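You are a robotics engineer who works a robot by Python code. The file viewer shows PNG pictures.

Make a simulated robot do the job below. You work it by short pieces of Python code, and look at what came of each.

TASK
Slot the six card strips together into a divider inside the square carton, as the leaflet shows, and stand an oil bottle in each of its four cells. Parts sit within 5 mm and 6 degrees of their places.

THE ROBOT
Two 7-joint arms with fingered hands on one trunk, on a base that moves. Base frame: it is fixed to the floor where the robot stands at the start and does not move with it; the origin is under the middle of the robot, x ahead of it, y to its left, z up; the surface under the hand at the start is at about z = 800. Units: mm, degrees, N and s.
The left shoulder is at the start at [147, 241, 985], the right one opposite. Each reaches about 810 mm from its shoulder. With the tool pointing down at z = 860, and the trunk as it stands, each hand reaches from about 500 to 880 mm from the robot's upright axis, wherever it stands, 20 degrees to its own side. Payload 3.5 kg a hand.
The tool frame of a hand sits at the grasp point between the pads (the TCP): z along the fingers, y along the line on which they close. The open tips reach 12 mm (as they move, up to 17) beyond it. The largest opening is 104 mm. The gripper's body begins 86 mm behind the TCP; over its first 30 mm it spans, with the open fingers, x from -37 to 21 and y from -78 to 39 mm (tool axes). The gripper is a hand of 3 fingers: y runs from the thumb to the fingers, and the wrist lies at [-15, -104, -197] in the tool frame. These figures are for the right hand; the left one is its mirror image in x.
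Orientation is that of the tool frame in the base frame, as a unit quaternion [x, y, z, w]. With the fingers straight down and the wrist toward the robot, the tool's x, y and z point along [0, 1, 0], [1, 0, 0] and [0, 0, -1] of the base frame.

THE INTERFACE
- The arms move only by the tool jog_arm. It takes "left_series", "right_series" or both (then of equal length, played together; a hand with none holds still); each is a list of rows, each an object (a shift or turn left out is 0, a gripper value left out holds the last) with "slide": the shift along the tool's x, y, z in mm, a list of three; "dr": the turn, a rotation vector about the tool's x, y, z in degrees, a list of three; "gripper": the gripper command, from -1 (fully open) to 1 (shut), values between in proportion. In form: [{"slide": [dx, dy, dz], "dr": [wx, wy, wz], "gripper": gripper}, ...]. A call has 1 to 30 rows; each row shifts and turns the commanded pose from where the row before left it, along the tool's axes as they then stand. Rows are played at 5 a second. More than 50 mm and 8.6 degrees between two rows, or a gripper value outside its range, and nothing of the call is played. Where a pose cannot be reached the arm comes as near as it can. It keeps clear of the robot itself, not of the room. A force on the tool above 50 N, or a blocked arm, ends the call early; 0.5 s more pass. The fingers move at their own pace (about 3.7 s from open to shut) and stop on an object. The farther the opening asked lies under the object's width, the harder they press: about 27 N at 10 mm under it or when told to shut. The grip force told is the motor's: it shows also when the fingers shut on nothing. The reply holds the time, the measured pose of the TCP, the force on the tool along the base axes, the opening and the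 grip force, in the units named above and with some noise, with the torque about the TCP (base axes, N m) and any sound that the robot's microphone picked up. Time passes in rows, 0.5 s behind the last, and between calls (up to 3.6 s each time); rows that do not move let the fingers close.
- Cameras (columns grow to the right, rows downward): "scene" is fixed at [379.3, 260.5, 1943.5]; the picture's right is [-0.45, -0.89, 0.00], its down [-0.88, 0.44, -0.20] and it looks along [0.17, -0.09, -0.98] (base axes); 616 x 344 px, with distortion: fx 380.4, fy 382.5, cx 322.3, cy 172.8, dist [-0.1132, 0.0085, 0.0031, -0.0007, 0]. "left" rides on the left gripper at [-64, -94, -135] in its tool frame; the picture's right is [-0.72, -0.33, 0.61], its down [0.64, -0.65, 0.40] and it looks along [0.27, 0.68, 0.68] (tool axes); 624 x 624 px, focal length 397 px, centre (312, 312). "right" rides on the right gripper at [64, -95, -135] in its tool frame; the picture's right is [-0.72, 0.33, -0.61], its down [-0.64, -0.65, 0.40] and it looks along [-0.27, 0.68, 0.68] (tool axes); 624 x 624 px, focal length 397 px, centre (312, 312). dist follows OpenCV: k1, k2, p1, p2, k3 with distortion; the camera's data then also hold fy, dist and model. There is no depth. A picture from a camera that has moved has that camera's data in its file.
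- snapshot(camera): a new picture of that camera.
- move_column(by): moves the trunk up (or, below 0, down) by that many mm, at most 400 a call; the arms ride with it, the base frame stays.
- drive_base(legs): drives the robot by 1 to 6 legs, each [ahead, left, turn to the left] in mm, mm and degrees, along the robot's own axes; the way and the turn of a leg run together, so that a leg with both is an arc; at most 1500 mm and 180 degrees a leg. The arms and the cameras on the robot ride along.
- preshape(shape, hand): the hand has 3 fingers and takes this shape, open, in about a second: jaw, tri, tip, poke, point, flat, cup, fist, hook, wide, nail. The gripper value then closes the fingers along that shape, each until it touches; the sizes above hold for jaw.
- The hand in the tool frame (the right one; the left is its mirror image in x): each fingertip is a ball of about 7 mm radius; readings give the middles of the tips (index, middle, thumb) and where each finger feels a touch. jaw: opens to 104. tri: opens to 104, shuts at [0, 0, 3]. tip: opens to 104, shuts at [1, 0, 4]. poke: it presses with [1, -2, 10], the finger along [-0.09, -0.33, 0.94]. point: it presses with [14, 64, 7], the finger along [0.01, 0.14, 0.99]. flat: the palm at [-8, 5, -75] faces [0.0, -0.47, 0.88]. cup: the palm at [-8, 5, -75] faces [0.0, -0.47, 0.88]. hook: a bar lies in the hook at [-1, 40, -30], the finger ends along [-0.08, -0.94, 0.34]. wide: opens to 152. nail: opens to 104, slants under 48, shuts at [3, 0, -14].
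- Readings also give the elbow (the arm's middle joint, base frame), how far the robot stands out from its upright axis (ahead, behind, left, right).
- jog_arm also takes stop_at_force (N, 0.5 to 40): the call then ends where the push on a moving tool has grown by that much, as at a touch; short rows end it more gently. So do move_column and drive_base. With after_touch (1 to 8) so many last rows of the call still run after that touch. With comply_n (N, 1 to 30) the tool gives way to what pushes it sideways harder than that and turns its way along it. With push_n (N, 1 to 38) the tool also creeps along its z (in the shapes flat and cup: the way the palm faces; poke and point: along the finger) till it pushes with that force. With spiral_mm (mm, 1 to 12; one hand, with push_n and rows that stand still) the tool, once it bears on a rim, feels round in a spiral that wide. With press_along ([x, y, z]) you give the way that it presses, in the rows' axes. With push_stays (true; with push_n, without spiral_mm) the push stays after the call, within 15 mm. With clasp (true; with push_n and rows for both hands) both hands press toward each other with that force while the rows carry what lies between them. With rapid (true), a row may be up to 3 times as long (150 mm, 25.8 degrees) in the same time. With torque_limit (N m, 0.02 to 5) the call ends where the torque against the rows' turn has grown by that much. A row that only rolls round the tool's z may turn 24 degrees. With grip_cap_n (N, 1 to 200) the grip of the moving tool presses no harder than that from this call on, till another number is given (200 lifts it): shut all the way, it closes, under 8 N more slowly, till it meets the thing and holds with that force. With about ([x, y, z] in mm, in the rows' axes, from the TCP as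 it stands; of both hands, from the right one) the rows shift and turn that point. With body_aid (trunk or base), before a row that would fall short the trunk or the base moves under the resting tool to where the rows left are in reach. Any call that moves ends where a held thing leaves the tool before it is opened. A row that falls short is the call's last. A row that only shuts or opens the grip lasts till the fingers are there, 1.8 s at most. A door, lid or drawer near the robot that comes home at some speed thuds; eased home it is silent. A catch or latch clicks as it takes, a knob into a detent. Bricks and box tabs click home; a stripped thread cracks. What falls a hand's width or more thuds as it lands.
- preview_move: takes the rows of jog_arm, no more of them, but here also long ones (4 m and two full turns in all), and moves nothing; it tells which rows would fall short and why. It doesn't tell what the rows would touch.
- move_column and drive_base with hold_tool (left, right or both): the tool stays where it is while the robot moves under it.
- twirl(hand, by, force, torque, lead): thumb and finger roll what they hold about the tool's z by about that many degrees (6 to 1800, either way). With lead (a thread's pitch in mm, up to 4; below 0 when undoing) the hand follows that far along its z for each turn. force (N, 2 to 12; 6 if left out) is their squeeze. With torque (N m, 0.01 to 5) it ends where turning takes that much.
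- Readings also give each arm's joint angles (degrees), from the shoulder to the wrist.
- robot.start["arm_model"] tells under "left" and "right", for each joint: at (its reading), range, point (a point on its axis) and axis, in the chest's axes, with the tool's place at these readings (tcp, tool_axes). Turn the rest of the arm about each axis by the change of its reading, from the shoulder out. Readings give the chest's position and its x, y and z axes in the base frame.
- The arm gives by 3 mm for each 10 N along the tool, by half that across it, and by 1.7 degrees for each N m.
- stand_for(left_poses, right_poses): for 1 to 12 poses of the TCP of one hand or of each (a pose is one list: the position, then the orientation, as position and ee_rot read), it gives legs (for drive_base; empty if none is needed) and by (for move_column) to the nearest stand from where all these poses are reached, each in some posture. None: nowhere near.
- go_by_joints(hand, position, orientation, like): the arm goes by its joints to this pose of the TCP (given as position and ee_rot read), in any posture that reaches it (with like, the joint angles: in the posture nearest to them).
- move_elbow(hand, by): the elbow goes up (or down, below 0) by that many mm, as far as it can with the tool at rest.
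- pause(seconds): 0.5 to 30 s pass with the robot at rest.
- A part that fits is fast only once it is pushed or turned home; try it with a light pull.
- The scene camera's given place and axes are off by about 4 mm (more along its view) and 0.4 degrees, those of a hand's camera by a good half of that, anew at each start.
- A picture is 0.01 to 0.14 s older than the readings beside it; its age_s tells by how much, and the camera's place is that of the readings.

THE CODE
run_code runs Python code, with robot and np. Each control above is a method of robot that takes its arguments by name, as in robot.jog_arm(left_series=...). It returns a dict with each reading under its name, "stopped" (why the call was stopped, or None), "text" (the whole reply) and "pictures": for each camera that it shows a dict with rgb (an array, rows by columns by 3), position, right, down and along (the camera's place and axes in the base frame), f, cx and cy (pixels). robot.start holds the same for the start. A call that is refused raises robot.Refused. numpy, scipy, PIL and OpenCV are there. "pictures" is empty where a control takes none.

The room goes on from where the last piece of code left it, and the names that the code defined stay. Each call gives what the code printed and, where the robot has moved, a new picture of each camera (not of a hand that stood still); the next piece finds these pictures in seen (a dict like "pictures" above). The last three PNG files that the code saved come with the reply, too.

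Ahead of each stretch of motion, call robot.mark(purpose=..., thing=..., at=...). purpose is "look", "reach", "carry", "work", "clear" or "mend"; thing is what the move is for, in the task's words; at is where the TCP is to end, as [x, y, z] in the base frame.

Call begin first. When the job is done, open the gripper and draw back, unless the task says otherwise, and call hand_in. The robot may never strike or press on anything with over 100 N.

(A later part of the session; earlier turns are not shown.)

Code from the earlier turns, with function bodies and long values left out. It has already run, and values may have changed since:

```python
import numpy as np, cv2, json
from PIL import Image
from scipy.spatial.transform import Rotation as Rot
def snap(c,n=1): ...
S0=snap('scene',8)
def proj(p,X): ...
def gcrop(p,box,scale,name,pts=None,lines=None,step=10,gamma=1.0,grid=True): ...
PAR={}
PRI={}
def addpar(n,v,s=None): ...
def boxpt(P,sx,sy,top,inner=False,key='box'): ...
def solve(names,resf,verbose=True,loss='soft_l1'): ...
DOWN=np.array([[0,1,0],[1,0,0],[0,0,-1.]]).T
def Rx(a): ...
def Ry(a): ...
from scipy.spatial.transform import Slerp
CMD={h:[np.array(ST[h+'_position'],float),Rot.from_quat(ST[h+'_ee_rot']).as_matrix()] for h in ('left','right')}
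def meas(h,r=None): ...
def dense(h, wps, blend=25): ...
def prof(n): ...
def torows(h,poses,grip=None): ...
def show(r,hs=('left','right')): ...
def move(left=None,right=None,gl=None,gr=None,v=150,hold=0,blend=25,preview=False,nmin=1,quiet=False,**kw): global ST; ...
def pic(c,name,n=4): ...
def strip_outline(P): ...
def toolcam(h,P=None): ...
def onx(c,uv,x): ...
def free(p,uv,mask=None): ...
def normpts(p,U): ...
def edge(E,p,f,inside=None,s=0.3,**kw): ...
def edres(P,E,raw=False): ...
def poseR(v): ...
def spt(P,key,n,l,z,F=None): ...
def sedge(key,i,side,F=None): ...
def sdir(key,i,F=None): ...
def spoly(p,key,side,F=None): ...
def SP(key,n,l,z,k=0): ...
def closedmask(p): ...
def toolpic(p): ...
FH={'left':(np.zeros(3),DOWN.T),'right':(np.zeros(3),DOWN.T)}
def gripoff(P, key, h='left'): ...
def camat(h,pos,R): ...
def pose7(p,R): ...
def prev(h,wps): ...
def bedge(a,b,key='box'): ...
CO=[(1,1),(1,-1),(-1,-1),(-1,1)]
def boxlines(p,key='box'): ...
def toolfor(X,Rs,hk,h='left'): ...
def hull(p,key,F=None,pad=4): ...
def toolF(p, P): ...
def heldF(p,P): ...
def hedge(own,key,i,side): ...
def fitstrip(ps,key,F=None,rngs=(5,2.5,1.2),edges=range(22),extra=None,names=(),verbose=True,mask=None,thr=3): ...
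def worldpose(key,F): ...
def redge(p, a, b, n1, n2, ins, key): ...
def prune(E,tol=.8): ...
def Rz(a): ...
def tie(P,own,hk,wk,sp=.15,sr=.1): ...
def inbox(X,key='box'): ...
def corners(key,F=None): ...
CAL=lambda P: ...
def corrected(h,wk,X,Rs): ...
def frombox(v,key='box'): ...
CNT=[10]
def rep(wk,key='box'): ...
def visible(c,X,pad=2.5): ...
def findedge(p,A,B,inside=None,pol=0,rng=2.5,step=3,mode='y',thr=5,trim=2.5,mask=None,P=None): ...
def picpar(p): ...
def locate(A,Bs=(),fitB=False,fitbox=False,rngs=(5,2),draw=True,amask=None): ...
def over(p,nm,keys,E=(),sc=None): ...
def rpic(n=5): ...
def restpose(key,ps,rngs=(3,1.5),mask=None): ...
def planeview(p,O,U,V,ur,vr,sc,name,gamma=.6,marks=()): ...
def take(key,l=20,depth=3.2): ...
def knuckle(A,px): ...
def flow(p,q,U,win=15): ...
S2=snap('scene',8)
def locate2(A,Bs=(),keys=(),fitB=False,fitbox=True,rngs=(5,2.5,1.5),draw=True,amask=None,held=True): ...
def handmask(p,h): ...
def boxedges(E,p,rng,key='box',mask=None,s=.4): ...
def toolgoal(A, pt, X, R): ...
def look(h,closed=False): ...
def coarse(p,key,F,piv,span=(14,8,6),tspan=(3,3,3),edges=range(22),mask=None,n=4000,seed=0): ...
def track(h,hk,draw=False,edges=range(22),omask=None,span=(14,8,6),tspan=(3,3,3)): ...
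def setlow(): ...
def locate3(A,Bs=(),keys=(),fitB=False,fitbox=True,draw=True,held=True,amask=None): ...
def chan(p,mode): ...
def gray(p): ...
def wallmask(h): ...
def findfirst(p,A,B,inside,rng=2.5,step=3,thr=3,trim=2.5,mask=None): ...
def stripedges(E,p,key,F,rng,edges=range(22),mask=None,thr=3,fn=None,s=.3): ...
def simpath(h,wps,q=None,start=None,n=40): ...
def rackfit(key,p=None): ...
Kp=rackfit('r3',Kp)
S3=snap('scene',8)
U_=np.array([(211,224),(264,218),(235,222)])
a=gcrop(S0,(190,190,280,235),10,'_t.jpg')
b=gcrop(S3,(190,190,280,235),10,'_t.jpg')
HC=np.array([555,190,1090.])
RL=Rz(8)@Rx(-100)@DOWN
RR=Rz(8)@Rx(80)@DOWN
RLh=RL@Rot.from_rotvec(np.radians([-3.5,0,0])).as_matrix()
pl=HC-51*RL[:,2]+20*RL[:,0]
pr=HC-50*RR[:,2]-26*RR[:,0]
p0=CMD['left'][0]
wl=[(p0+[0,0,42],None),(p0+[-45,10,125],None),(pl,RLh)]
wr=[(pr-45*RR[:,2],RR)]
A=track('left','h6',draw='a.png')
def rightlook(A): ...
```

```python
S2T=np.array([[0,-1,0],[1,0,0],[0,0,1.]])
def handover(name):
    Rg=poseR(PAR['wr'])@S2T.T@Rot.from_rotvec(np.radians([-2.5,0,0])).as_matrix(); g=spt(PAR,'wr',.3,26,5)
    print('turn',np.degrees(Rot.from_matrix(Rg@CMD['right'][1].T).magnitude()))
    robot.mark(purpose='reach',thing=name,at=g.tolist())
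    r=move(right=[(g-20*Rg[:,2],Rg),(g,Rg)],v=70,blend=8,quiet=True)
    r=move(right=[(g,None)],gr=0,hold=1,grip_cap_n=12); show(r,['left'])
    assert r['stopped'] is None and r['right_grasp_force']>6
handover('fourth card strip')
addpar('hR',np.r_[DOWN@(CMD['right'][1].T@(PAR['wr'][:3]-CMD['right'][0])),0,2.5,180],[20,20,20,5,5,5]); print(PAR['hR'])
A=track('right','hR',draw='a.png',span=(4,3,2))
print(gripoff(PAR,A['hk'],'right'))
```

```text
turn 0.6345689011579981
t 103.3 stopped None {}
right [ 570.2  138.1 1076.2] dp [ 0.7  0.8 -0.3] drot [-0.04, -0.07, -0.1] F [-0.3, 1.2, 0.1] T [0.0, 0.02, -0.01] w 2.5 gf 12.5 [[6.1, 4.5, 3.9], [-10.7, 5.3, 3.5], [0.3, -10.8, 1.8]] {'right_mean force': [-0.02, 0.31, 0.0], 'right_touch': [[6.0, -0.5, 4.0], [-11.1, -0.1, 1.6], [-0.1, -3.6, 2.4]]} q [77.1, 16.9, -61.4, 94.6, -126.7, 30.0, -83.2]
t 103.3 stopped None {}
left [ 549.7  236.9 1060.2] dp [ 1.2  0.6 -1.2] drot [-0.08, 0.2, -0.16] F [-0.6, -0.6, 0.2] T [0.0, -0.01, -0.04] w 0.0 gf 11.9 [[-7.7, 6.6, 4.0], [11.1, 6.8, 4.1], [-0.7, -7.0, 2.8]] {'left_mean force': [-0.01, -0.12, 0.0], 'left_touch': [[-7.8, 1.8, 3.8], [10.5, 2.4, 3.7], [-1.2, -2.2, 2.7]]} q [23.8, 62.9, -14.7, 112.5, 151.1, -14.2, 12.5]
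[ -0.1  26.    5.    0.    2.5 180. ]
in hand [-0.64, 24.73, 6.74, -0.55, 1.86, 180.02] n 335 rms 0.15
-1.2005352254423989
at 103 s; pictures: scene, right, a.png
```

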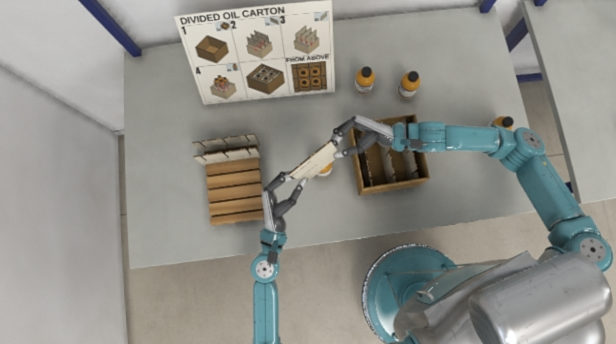

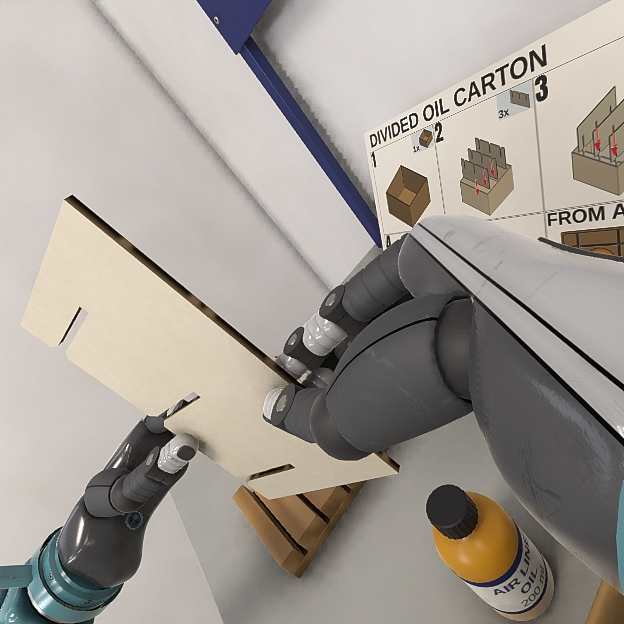

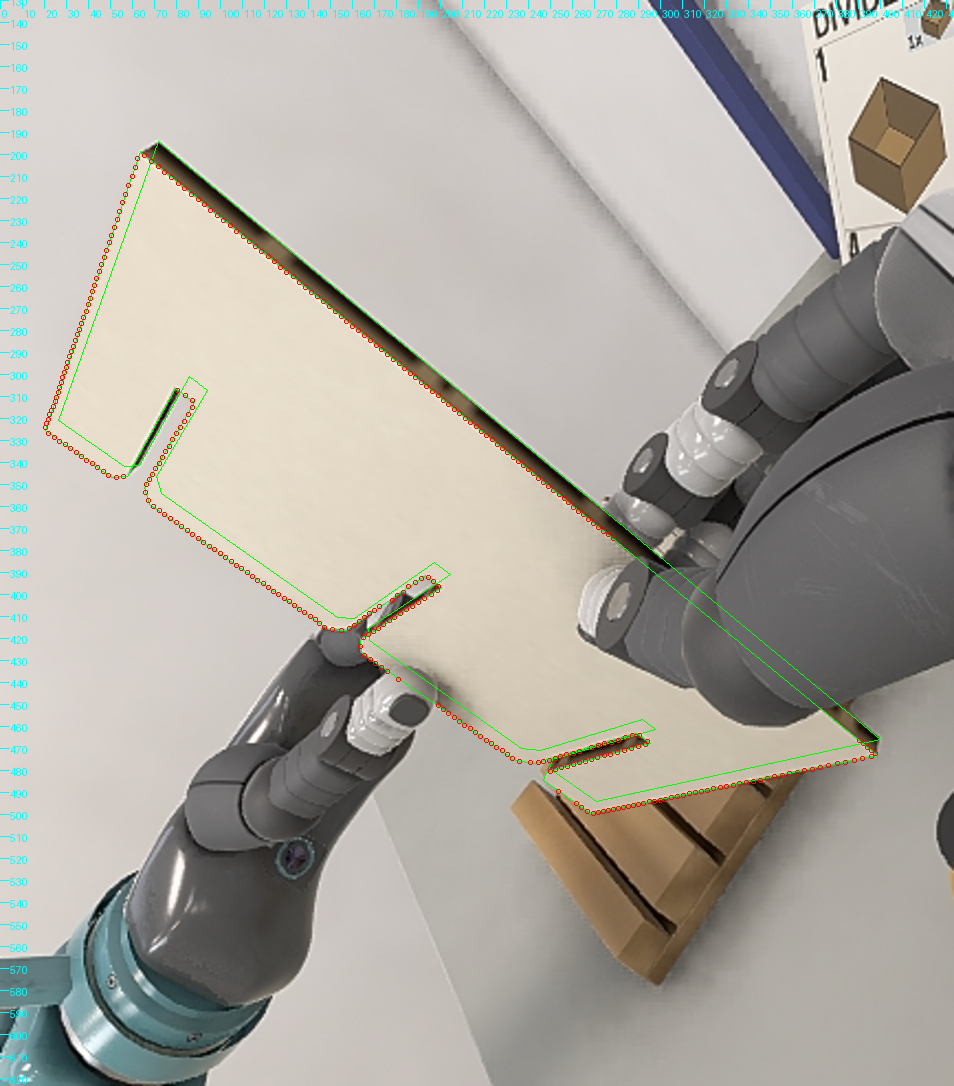

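```python
Ru=Rz(PAR['box'][2])@Rx(180); H_=PAR['sd'][1]
tgt=toolfor(frombox([0,0,137+H_]),Ru,A['hk'],'right'); print(tgt[0])
for pos,R in [((630,210,1030),Rz(-60)@Rx(-35)@DOWN),((620,200,1030),Rz(-60)@Rx(-40)@Ry(10)@DOWN),((630,200,1030),Rz(-55)@Rx(-50)@Ry(15)@DOWN),((640,190,1030),Rz(-70)@Rx(-40)@Ry(5)@DOWN)]:
    c=camat('left',pos,R); print(inbox(pos),inbox(c['position']),proj(c,[boxpt(PAR,a,b,1) for a,b in CO]+[frombox([0,89,240])]).round().tolist(),'wrist',np.array(pos)+R@[15,-104,-197],'knuckle',np.array(pos)+R@[20,45,-40],np.array(pos)+R@[37,39,-116]); simpath('left',[(pos,R)])
Rm=Slerp([0,1],Rot.from_matrix([CMD['right'][1],tgt[1]]))(.8).as_matrix()
wr=[(CMD['right'][0]+.8*(tgt[0]-CMD['right'][0])+[0,0,25],Rm),tgt]
at,L=dense('right',wr); print([round(float((at(u)[0]+corners(A['hk'],FH['right'])@at(u)[1].T)[:,2].min())) for u in np.linspace(0,L,15)])
move(right=wr,v=170,preview=True)
```

```text
[ 528.8  -43.1 1042.4]
[ 20.8 247.2 228.8] [-31.9 329.4 376.5] [[338.0, 296.0], [407.0, 196.0], [588.0, 229.0], [570.0, 366.0], [469.0, 198.0]] wrist [ 686.5  362.7 1182.8] knuckle [ 686.6  190.7 1051.3] [ 733.4  224.6 1103.8]
left end [ 104.6   16.3  -51.4   12.4  101.2 -108.   -41.6] min margin -3
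[ 14.3 234.6 228.8] [ -5.1 316.2 384.7] [[290.0, 284.0], [357.0, 177.0], [523.0, 220.0], [508.0, 356.0], [432.0, 198.0]] wrist [ 713.9  333.  1182.8] knuckle [ 676.5  173.4 1041.3] [ 733.6  198.  1088.5]
left end [ 104.1   13.6  -50.8   14.2   95.8 -116.7  -37. ] min margin -15
[ 23.8 237.6 228.8] [ 26.5 333.5 377.6] [[284.0, 287.0], [353.0, 193.0], [501.0, 260.0], [484.0, 384.0], [446.0, 225.0]] wrist [ 745.8  341.5 1158.1] knuckle [ 688.3  175.1 1032. ] [ 752.3  203.  1067.2]
left end [  94.7    7.4  899.7  852.6  462.4 -466.5   91.4] min margin -753
[ 36.4 231.1 228.8] [ 20.3 322.4 379.6] [[295.0, 307.0], [342.0, 196.0], [508.0, 223.0], [521.0, 356.0], [437.0, 207.0]] wrist [ 745.2  320.3 1177.6] knuckle [ 692.6  157.7 1044.7] [ 751.1  178.3 1092.1]
left end [ 107.9    6.3  -68.5   -1.5  116.3 -120.1  -49.4] min margin -118
[996, 987, 979, 972, 966, 961, 957, 955, 953, 953, 954, 955, 950, 944, 938]
16 every row is in reach
right fingertips at the last pose, as now bent (base frame): [[535.0, -38.0, 1039.0], [531.0, -54.0, 1040.0], [520.0, -39.0, 1040.0]]
at 103 s; pictures: scene
```

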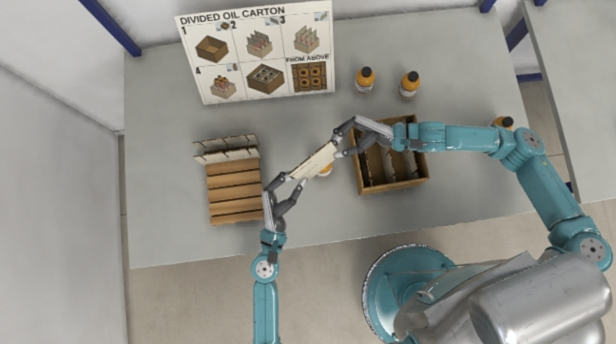

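```python
LW=(np.array([580,205,1030.]),Rz(-50)@Rx(-38)@DOWN)
c=camat('left',*LW); print(inbox(c['position']),proj(c,[boxpt(PAR,a,b,1) for a,b in CO]+[frombox([0,89,240])]).round().tolist()); simpath('left',[LW])
def letgo_and_carry(name,x):
    global tgt
    robot.mark(purpose='clear',thing=name,at=(CMD['left'][0]-25*CMD['left'][1][:,2]).tolist())
    move(left=[(CMD['left'][0],None)],gl=18,quiet=True)
    r=move(left=[(CMD['left'][0]-25*CMD['left'][1][:,2],None)],v=90,quiet=True); show(r,['right']); assert r['stopped'] is None and r['right_grasp_force']>6
    A=track('right',HK[0])
    tgt=toolfor(frombox([x,0,138+H_]),Ru,A['hk'],'right')
    Rm=Slerp([0,1],Rot.from_matrix([CMD['right'][1],tgt[1]]))(.8).as_matrix()
    wr=[(CMD['right'][0]+.8*(tgt[0]-CMD['right'][0])+[0,0,30],Rm),tgt]
    wl=[((575,265,1040),Slerp([0,1],Rot.from_matrix([CMD['left'][1],LW[1]]))(.6).as_matrix()),LW]
    robot.mark(purpose='carry',thing=name,at=(tgt[0]-[0,0,134]).tolist())
    move(left=wl,right=wr,v=150,preview=True)
    r=move(left=wl,right=wr,v=150)
    return A['hk']
HK=[A['hk']]
hk=letgo_and_carry('fourth card strip',0)
A=track('right',hk); B_=look('left'); setlow(); locate3(A,[B_],['s0','s1','s2'],fitB=True,fitbox=False)
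```

```text
[-87.4 305.6 375. ] [[312.0, 294.0], [410.0, 209.0], [584.0, 266.0], [517.0, 398.0], [426.0, 213.0]]
left end [ 89.9  35.  -47.5  55.7 109.8 -95.3 -13.2] min margin 14
t 105.6 stopped None {}
right [ 570.3  137.7 1076.3] dp [ 0.8  0.4 -0.2] drot [-0.08, -0.25, -0.15] F [-0.2, 0.4, 0.5] T [0.0, -0.03, -0.01] w 2.4 gf 11.9 [[6.1, 4.5, 3.9], [-11.6, 6.4, 2.8], [0.3, -10.8, 1.8]] {'right_touch': [[6.4, -1.7, 2.8], [-10.7, -0.5, 2.0], [0.2, -3.7, 1.8]]} q [77.1, 17.0, -61.3, 94.7, -126.6, 30.0, -83.3]
in hand [-1.84, 24.59, 6.89, 2.56, 2.69, 180.01] n 318 rms 0.14
18 every row is in reach
left fingertips at the last pose, as now bent (base frame): [[585.0, 188.0, 1030.0], [595.0, 197.0, 1020.0], [568.0, 217.0, 1028.0]]
right fingertips at the last pose, as now bent (base frame): [[536.0, -38.0, 1040.0], [532.0, -54.0, 1041.0], [520.0, -39.0, 1041.0]]
t 109.7 stopped None {}
left [ 580.6  204.7 1030.8] dp [ 0.6 -0.3  0.8] drot [-0.0, 0.3, 0.18] F [-0.2, -0.2, 0.5] T [-0.02, 0.0, 0.0] w 18.5 gf 0.1 [[-5.8, 15.6, 4.4], [11.6, 15.5, 4.5], [-0.2, -16.9, 3.1]] {} q [89.7, 34.2, -45.5, 54.9, 108.2, -96.5, -12.8]
right [ 530.4  -42.1 1043.4] dp [1.6 0.9 0.1] drot [-0.11, 0.09, -0.0] F [-0.4, -0.1, -0.3] T [0.0, 0.01, 0.0] w 1.7 gf 12.3 [[6.6, 3.5, 3.7], [-11.6, 6.4, 2.8], [0.7, -8.7, 2.1]] {'right_touch': [[6.5, 0.9, 2.3], [-12.0, 1.8, 2.8], [0.7, -3.8, 2.3]]} q [123.2, 15.3, -91.3, 101.5, -107.5, 100.4, -77.5]
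in hand [-1.46, 24.71, 7.08, 2.41, 3.14, 180.82] n 323 rms 0.12
pic [0.68, 0.26, -1.58, -0.11, 0.03, -0.01] box [535.27, -19.23, -17.65] rms 0.23 tool-cmd [1.1 0.5 1.8] [-0.1, 0.04, -0.0]
w77 angles [-0.22, 0.48, 0.65] corners [[1.7, 90.0, 251.7], [1.0, -87.9, 249.7], [0.7, 91.2, 140.8], [0.0, -86.7, 138.8]]
s0 angles [-0.17, -0.03, -0.04] corners [[-89.4, 0.1, 5.0], [88.5, -0.4, 4.9], [-89.3, 0.2, 115.9], [88.5, -0.3, 115.8]]
s1 angles [-0.56, -0.02, -0.04] corners [[-88.6, -64.0, 5.1], [89.3, -65.8, 5.0], [-88.5, -64.0, 116.0], [89.4, -65.7, 115.9]]
s2 angles [0.05, 0.01, 0.0] corners [[-88.1, 65.7, 3.4], [89.8, 65.9, 3.4], [-88.1, 65.7, 114.3], [89.8, 65.8, 114.3]]
at 110 s; pictures: scene, right, left, a.png, b.png
```

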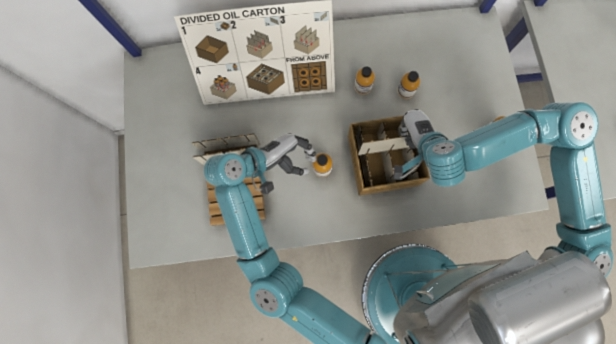

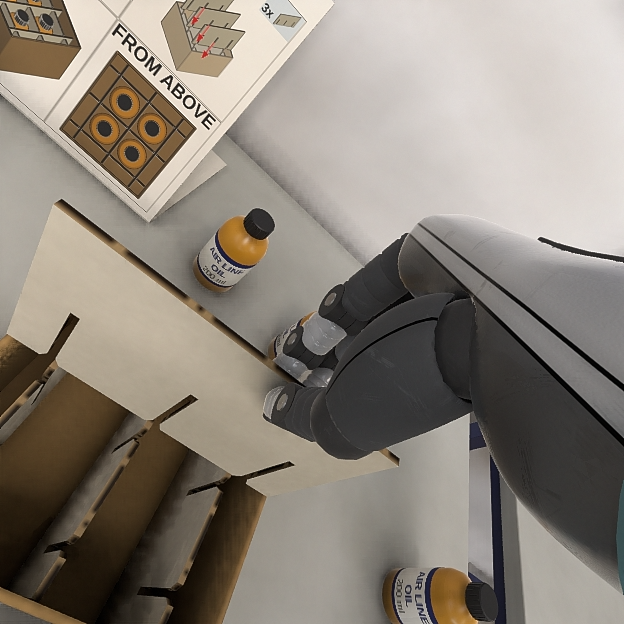

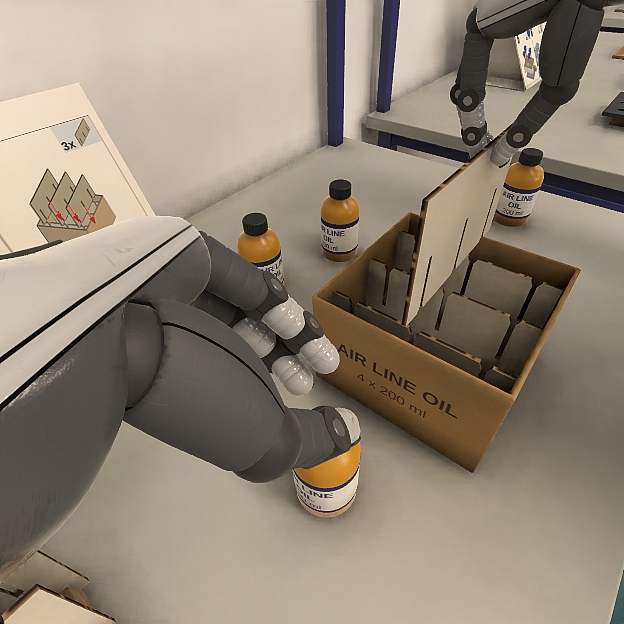

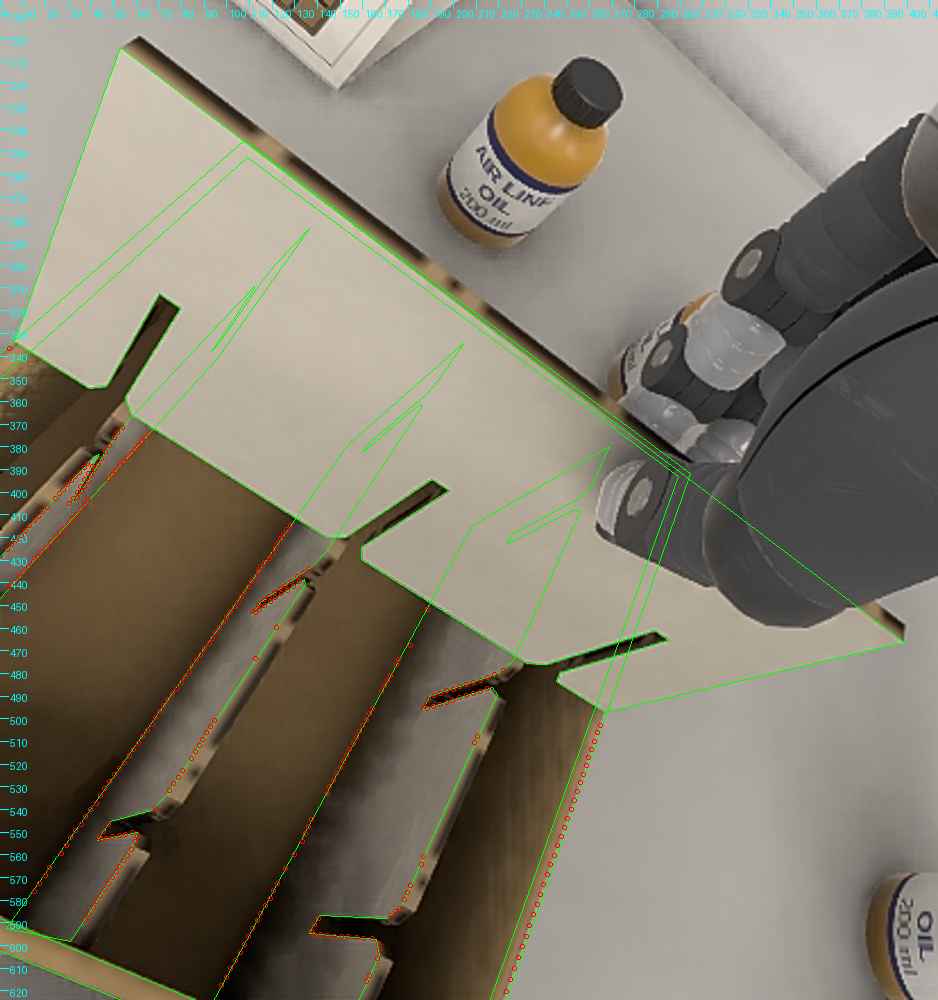

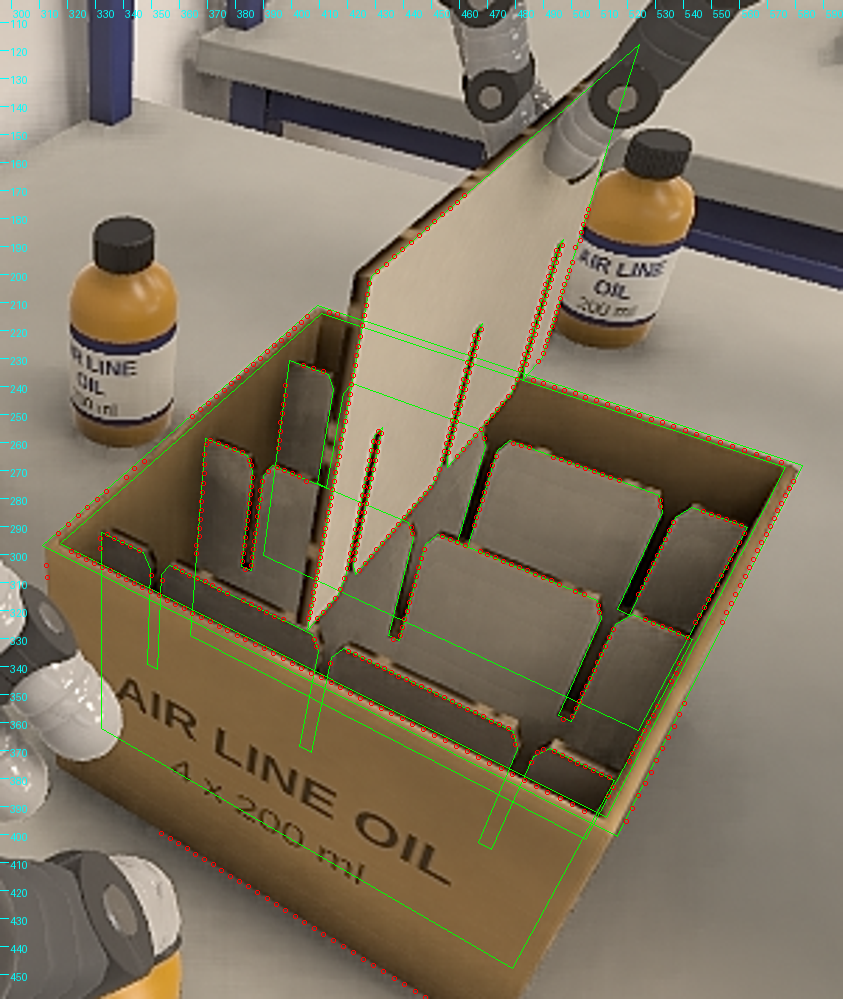

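```python
def upper(A,x,y,z,yaw=0,lean=0):
    R=Rz(PAR['box'][2]+yaw)@Ry(lean)@Rx(180); return corrected('right',A['wk'],frombox([x,y,z])-R@[0,0,H_],R)
LB=B_
def lpic(n=5):
    CNT[0]+=1; b=pic('left','B%d'%CNT[0],n); b['id']=LB['id']
    for k in ('position','right','down','along'): b[k]=LB[k]
    return b
def check(keys=('s0','s1','s2'),draw=True,fitbox=True,span=(4,3,3),edges=range(22),omask=None):
    global A,B_
    A=track('right',A['hk'],span=span,edges=edges,omask=omask); B_=lpic(); locate3(A,[B_],list(keys),fitbox=fitbox,draw=draw)
LOWREL={'s0':(-.5,0,0),'s1':(.3,-64.8,-.4),'s2':(.4,65.6,.15)}
r=move(right=[upper(A,0,0,129.5,10),upper(A,0,0,120.5,10)],v=35,blend=3)
check(keys=(),draw=False)
c_=inbox(corners(A['wk']))
if c_[2:,2].max()<123:
    r=move(right=[upper(A,0,0,119)],v=35)
    check()
```

```text
t 112.4 stopped None {}
right [ 531.9  -42.9 1023.6] dp [ 0.1  1.9 -0.7] drot [-0.17, 0.06, -0.27] F [-0.5, -0.3, 0.2] T [0.0, 0.03, 0.02] w 1.6 gf 11.8 [[6.6, 3.5, 3.7], [-11.6, 6.4, 2.8], [0.7, -8.7, 2.1]] {'right_touch': [[6.4, 0.1, 3.0], [-12.0, 0.6, 2.4], [0.5, -3.5, 3.5]]} q [121.0, 19.1, -92.3, 105.9, -111.3, 93.9, -84.8]
in hand [-1.2, 24.62, 7.07, 2.49, 3.35, 181.2] n 345 rms 0.12
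pic [1.12, -0.91, -0.35, -0.05, 0.03, -0.0] box [535.2, -18.78, -17.74] rms 0.28 tool-cmd [0.8 1.1 1.9] [-0.15, 0.14, -0.23]
w79 angles [9.98, 0.37, 0.38] corners [[-15.0, 87.4, 232.2], [15.9, -87.8, 231.0], [-15.8, 88.0, 121.3], [15.0, -87.2, 120.2]]
t 114.6 stopped None {}
right [ 528.1  -42.3 1023.3] dp [1.1 1.2 0.6] drot [0.3, 0.15, 0.06] F [0.5, 0.5, -0.5] T [-0.03, 0.0, 0.0] w 1.6 gf 11.8 [[6.6, 3.5, 3.7], [-11.6, 6.4, 2.8], [0.7, -8.7, 2.1]] {'right_touch': [[6.0, -0.6, 2.8], [-12.3, 0.3, 2.9], [0.3, -4.8, 3.0]]} q [121.4, 15.2, -93.0, 103.6, -109.9, 100.0, -75.6]
in hand [-1.22, 24.6, 7.1, 2.51, 3.37, 181.22] n 329 rms 0.12
pic [1.55, 0.51, -0.46, -0.04, 0.04, -0.02] box [535.24, -18.85, -17.78] rms 0.23 tool-cmd [0.9 1.  1.7] [0.15, 0.05, 0.21]
w81 angles [0.44, 0.01, 0.3] corners [[-1.1, 89.0, 230.2], [0.3, -88.9, 229.3], [-1.1, 89.6, 119.3], [0.2, -88.3, 118.4]]
s0 angles [-0.06, -0.12, -0.03] corners [[-89.6, -0.2, 4.9], [88.3, -0.4, 4.8], [-89.6, 0.0, 115.8], [88.3, -0.2, 115.7]]
s1 angles [-0.41, -0.05, -0.01] corners [[-88.6, -64.4, 4.8], [89.3, -65.6, 4.8], [-88.6, -64.3, 115.7], [89.3, -65.6, 115.7]]
s2 angles [0.08, 0.05, -0.03] corners [[-88.4, 65.7, 3.4], [89.5, 65.9, 3.3], [-88.3, 65.6, 114.3], [89.6, 65.8, 114.2]]
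at 115 s; pictures: scene, right, a.png, b.png
```

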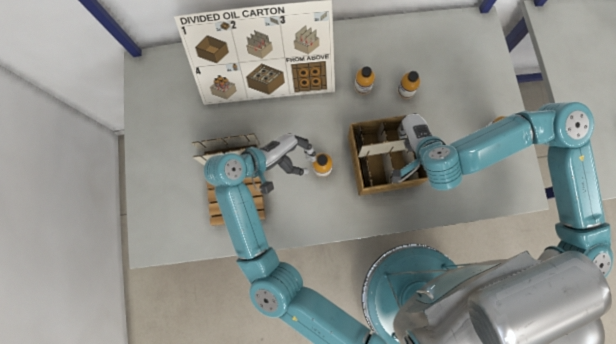

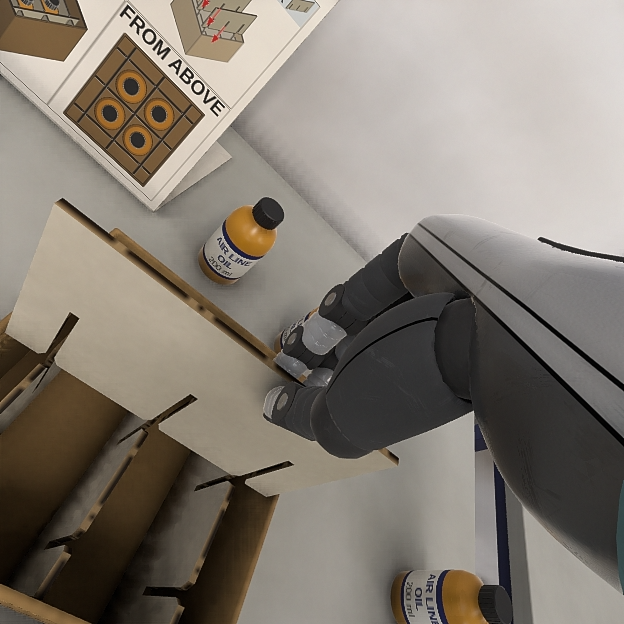

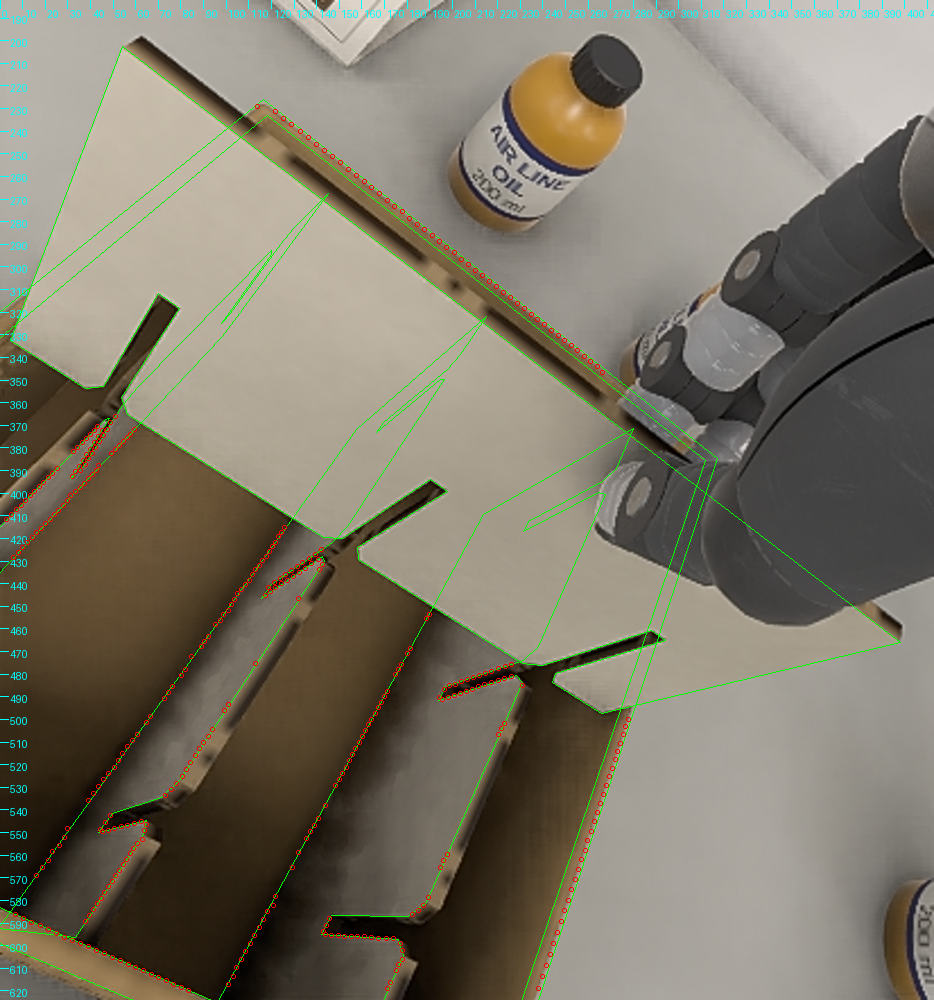

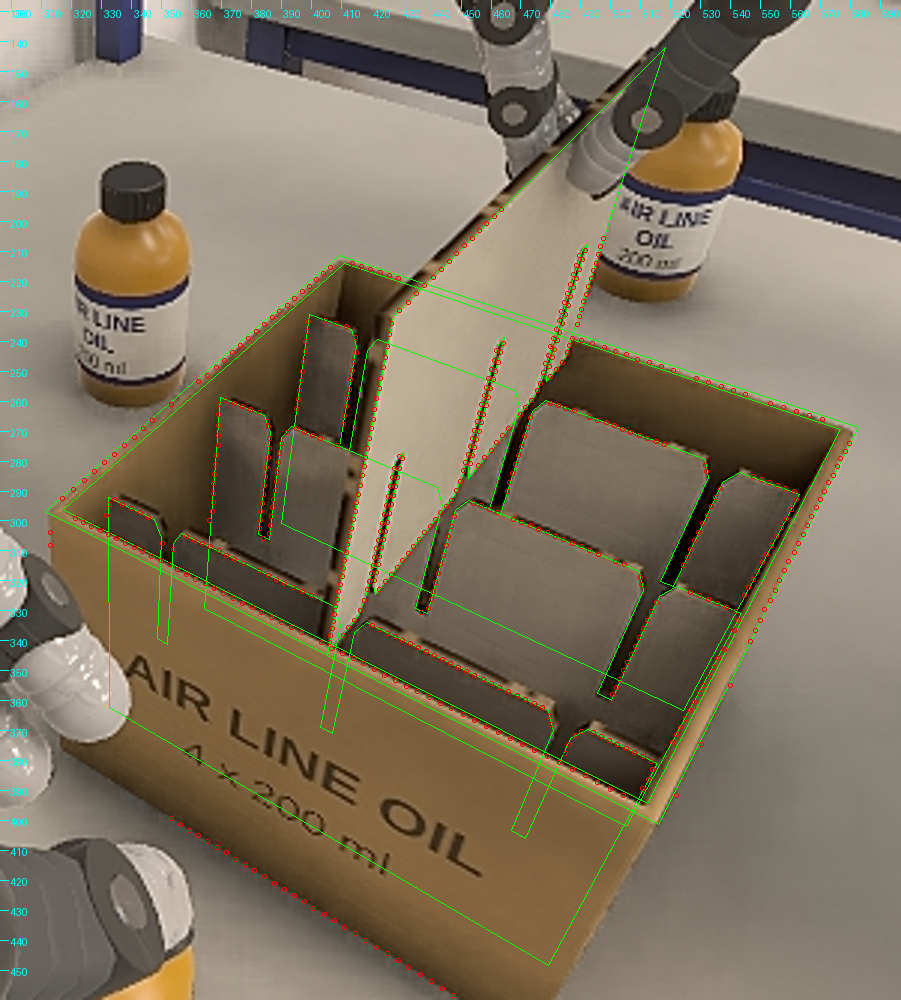

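```python
robot.mark(purpose='work',thing='fourth card strip',at=upper(A,0,0,4)[0].tolist())
r=move(right=[upper(A,.1,.2,116.8),upper(A,.1,.2,66)],v=24,blend=2,stop_at_force=2.5)
check()
```

```text
t 117.9 stopped None {}
right [528.3 -41.6 970.3] dp [0.9 1.9 0.3] drot [-0.19, -0.21, 0.17] F [0.6, -0.5, -0.4] T [0.01, 0.0, -0.03] w 1.1 gf 11.7 [[5.0, 5.5, 3.7], [-11.6, 6.4, 2.8], [0.7, -8.7, 2.1]] {'right_touch': [[5.1, 0.0, 3.7], [-10.6, 0.7, 2.4], [-0.1, -3.4, 2.5]]} q [116.7, 14.5, -97.6, 105.8, -115.2, 98.0, -70.8]
in hand [-0.7, 24.26, 6.48, 1.8, 4.43, 180.58] n 298 rms 0.15
pic [0.77, -0.48, -0.53, -0.07, -0.04, -0.04] box [535.29, -19.09, -17.78] rms 0.26 tool-cmd [0.6 1.2 1.4] [-0.18, -0.22, 0.13]
w83 angles [-0.75, 0.65, -0.82] corners [[1.3, 89.0, 174.7], [-1.0, -88.9, 177.3], [-0.0, 87.4, 63.9], [-2.3, -90.4, 66.4]]
s0 angles [0.01, -0.04, 0.02] corners [[-89.7, 0.0, 4.8], [88.2, 0.1, 4.8], [-89.7, 0.1, 115.6], [88.2, 0.1, 115.7]]
s1 angles [-0.95, 0.48, -0.05] corners [[-88.7, -64.8, 4.2], [89.2, -67.8, 4.1], [-88.6, -65.7, 115.1], [89.2, -68.7, 115.0]]
s2 angles [0.21, 0.08, 0.07] corners [[-88.3, 65.7, 3.3], [89.5, 66.4, 3.5], [-88.5, 65.5, 114.2], [89.4, 66.2, 114.4]]
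at 118 s; pictures: scene, right, a.png, b.png
```

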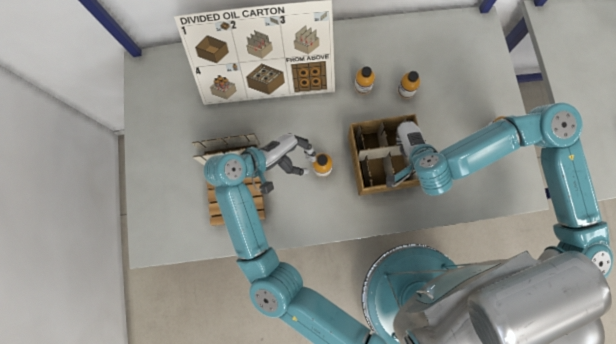

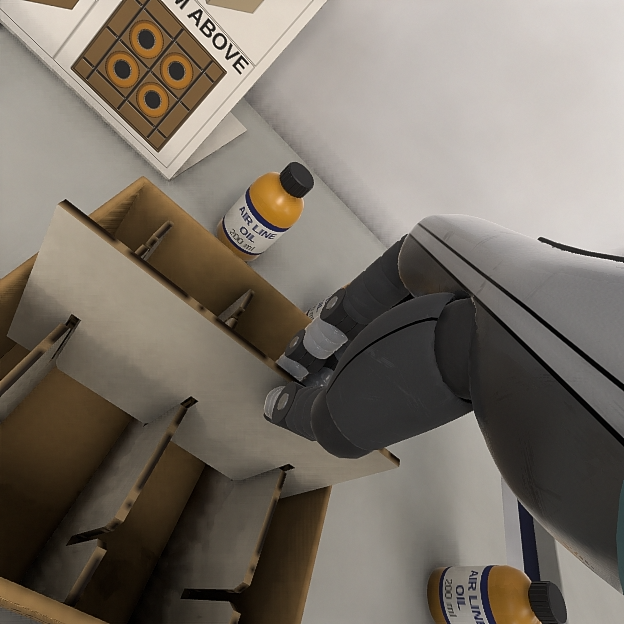

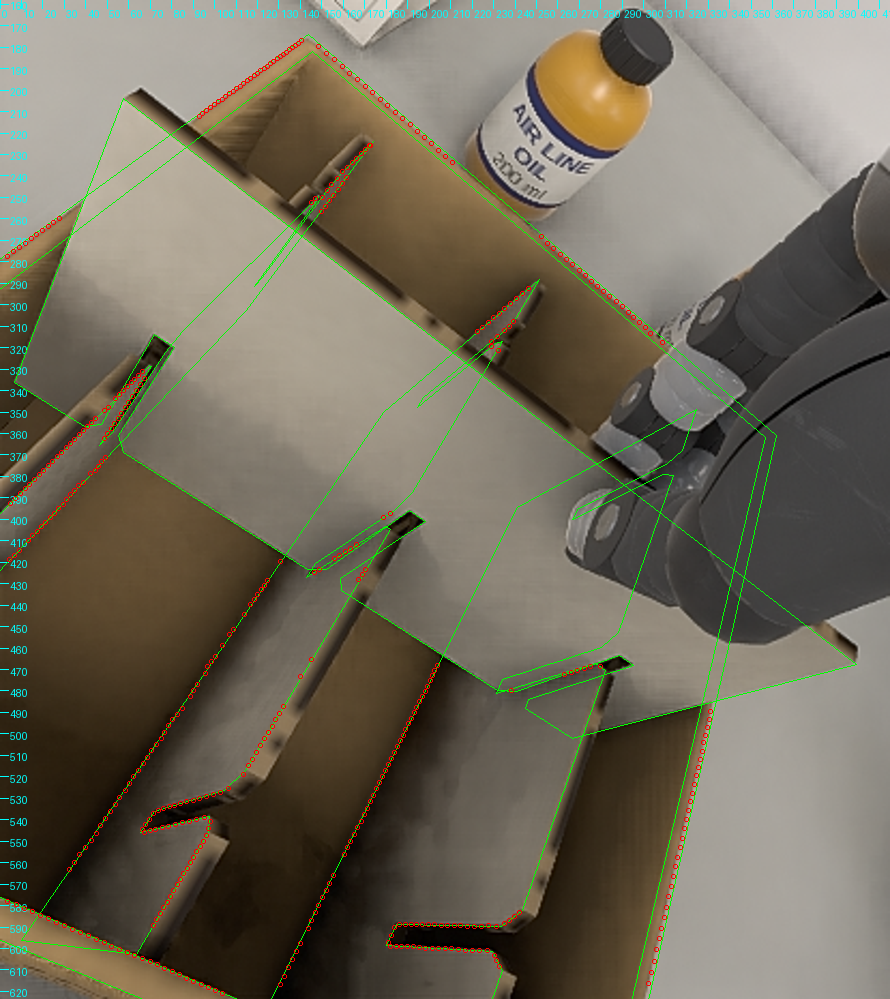

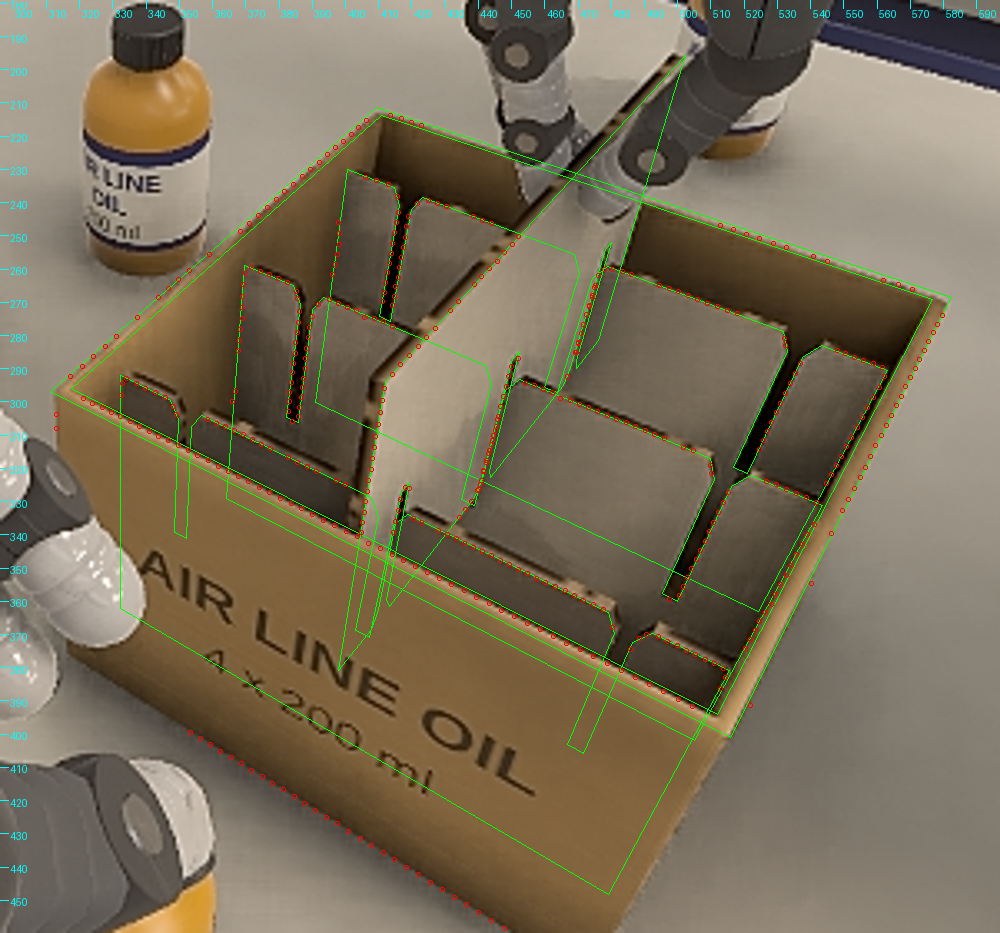

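```python
def storelow():
    for k in LOWREL:
        b=inbox(PAR[k][:3]+poseR(PAR[k])@[0,0,70]); LOWREL[k]=(b[0],b[1],PAR[k][3]-PAR['box'][2]+90)
storelow()
r=move(right=[upper(A,0,0,62.5),upper(A,0,0,36)],v=18,blend=2,stop_at_force=4,hold=0)
check(); storelow()
```

```text
t 120.9 stopped None {}
right [528.9 -42.3 940. ] dp [ 1.2  1.3 -0.5] drot [-0.11, 0.3, -0.14] F [0.4, -0.3, -0.6] T [0.03, -0.02, -0.03] w 1.1 gf 12.4 [[5.0, 5.5, 3.7], [-11.6, 6.4, 2.8], [0.7, -8.7, 2.1]] {'right_touch': [[5.0, 0.0, 3.8], [-10.5, 1.1, 3.0], [-0.1, -3.5, 2.9]]} q [113.8, 14.9, -100.0, 107.1, -118.9, 95.7, -68.5]
in hand [-0.76, 24.37, 6.33, 1.96, 4.8, 180.16] n 255 rms 0.15
pic [2.14, -0.13, 0.56, -0.19, -0.01, 0.27] box [535.7, -19.68, -18.22] rms 0.33 tool-cmd [ 1.4 -0.5  1.4] [0.23, 0.32, -0.4]
w85 angles [0.21, 0.97, -0.17] corners [[0.5, 88.0, 146.6], [1.2, -89.9, 147.2], [-1.4, 87.7, 35.7], [-0.7, -90.2, 36.3]]
s0 angles [0.04, 0.78, -0.06] corners [[-89.5, -0.4, 4.4], [88.4, -0.2, 4.2], [-89.4, -1.9, 115.3], [88.5, -1.7, 115.1]]
s1 angles [-0.53, 0.2, -0.11] corners [[-89.1, -65.5, 4.4], [88.7, -67.1, 4.1], [-88.9, -65.9, 115.3], [89.0, -67.5, 115.0]]
s2 angles [-0.13, 0.29, 0.0] corners [[-90.7, 66.2, 2.5], [87.2, 65.8, 2.5], [-90.7, 65.7, 113.4], [87.2, 65.3, 113.4]]
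at 121 s; pictures: scene, right, a.png, b.png
```

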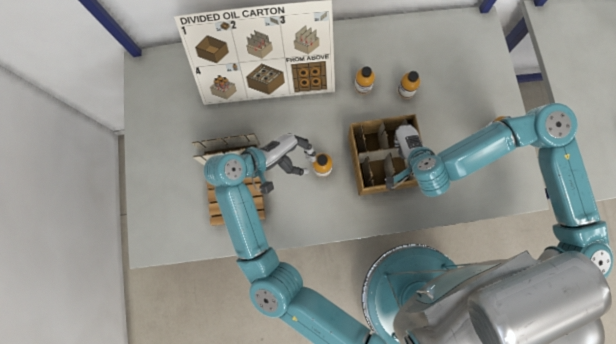

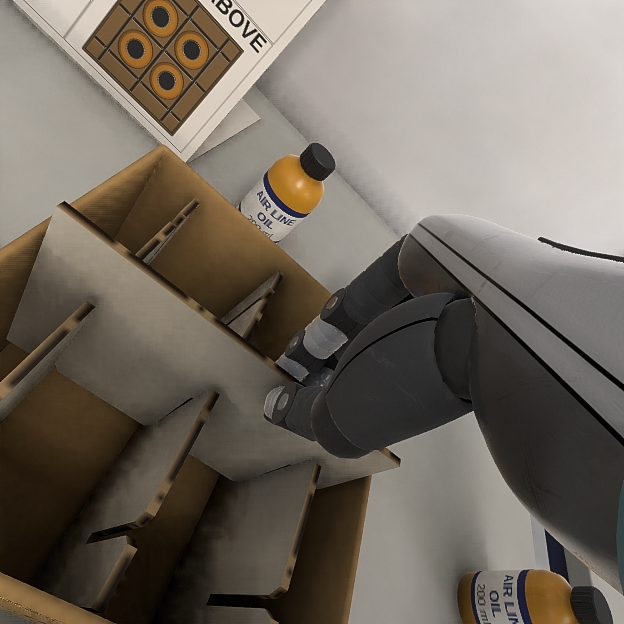

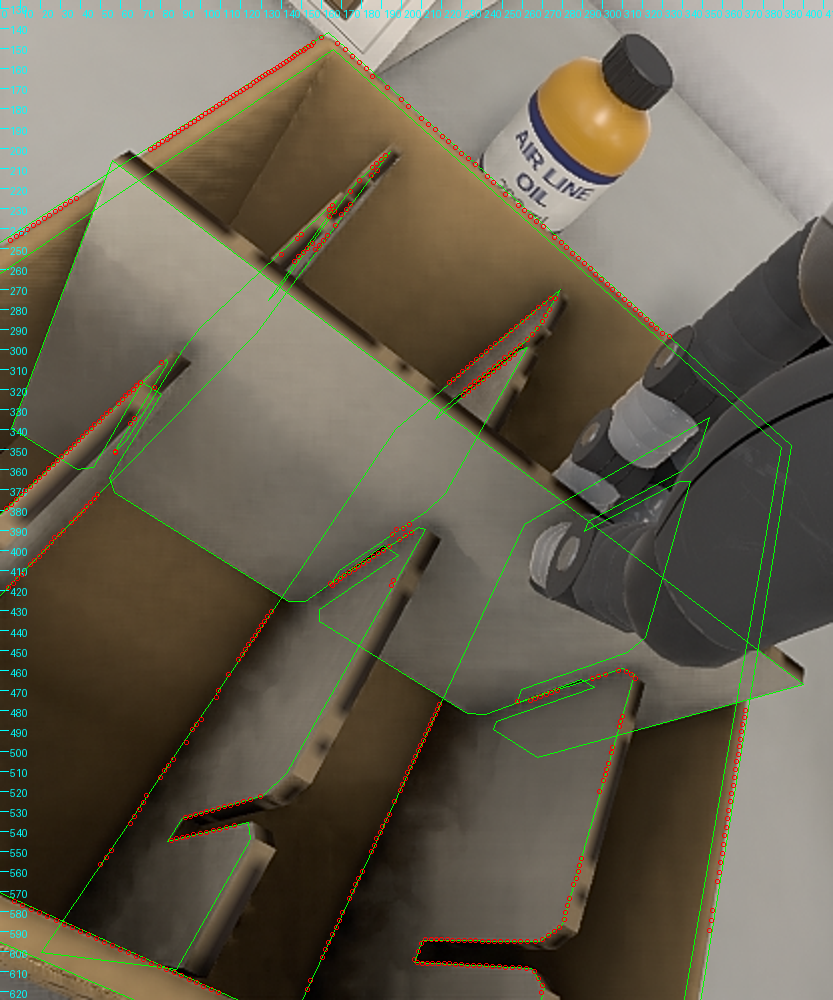

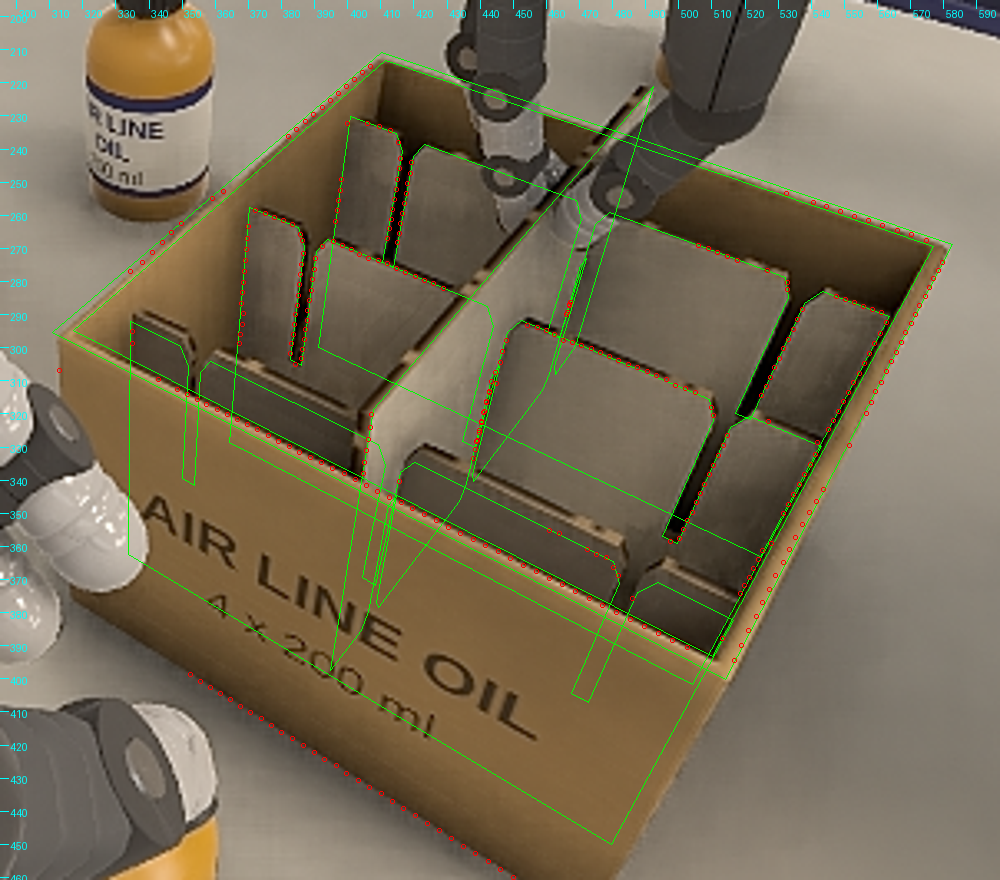

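```python
r=move(right=[(CMD['right'][0]+[0,0,-33.2]+Rz(PAR['box'][2])@[-.4,.5,0],None)],v=22,stop_at_force=3,hold=3)
A=look('right',True); B_=lpic()
print(inbox(meas('right')[0]))
gcrop(A,(0,100,440,624),2.2,'a.png',gamma=.7); gcrop(B_,(300,190,600,420),4,'b.png',gamma=.7,lines=boxlines(B_)[:2])
```

```text
t 123.9 stopped stopped in row 12 (right hand): the force on the tool changed by as much as was asked; the commanded pose now lies on the row's line, as far along as the tool got {}
right [528.  -42.  909.2] dp [0. 0. 0.] drot [0.0, 0.0, 0.0] F [0.2, -1.1, 0.5] T [0.01, -0.03, -0.01] w 0.7 gf 12.0 [[5.0, 5.5, 3.7], [-11.1, 5.8, 3.4], [0.7, -8.7, 2.1]] {'right_touch': [[5.5, -0.1, 4.0], [-10.9, 0.3, 3.3], [-0.1, -4.5, 3.3]]} q [110.8, 14.3, -102.8, 107.1, -122.4, 94.1, -66.2]
[ -0.3 -23.6 108. ]
at 124 s; pictures: scene, right, a.png, b.png
```

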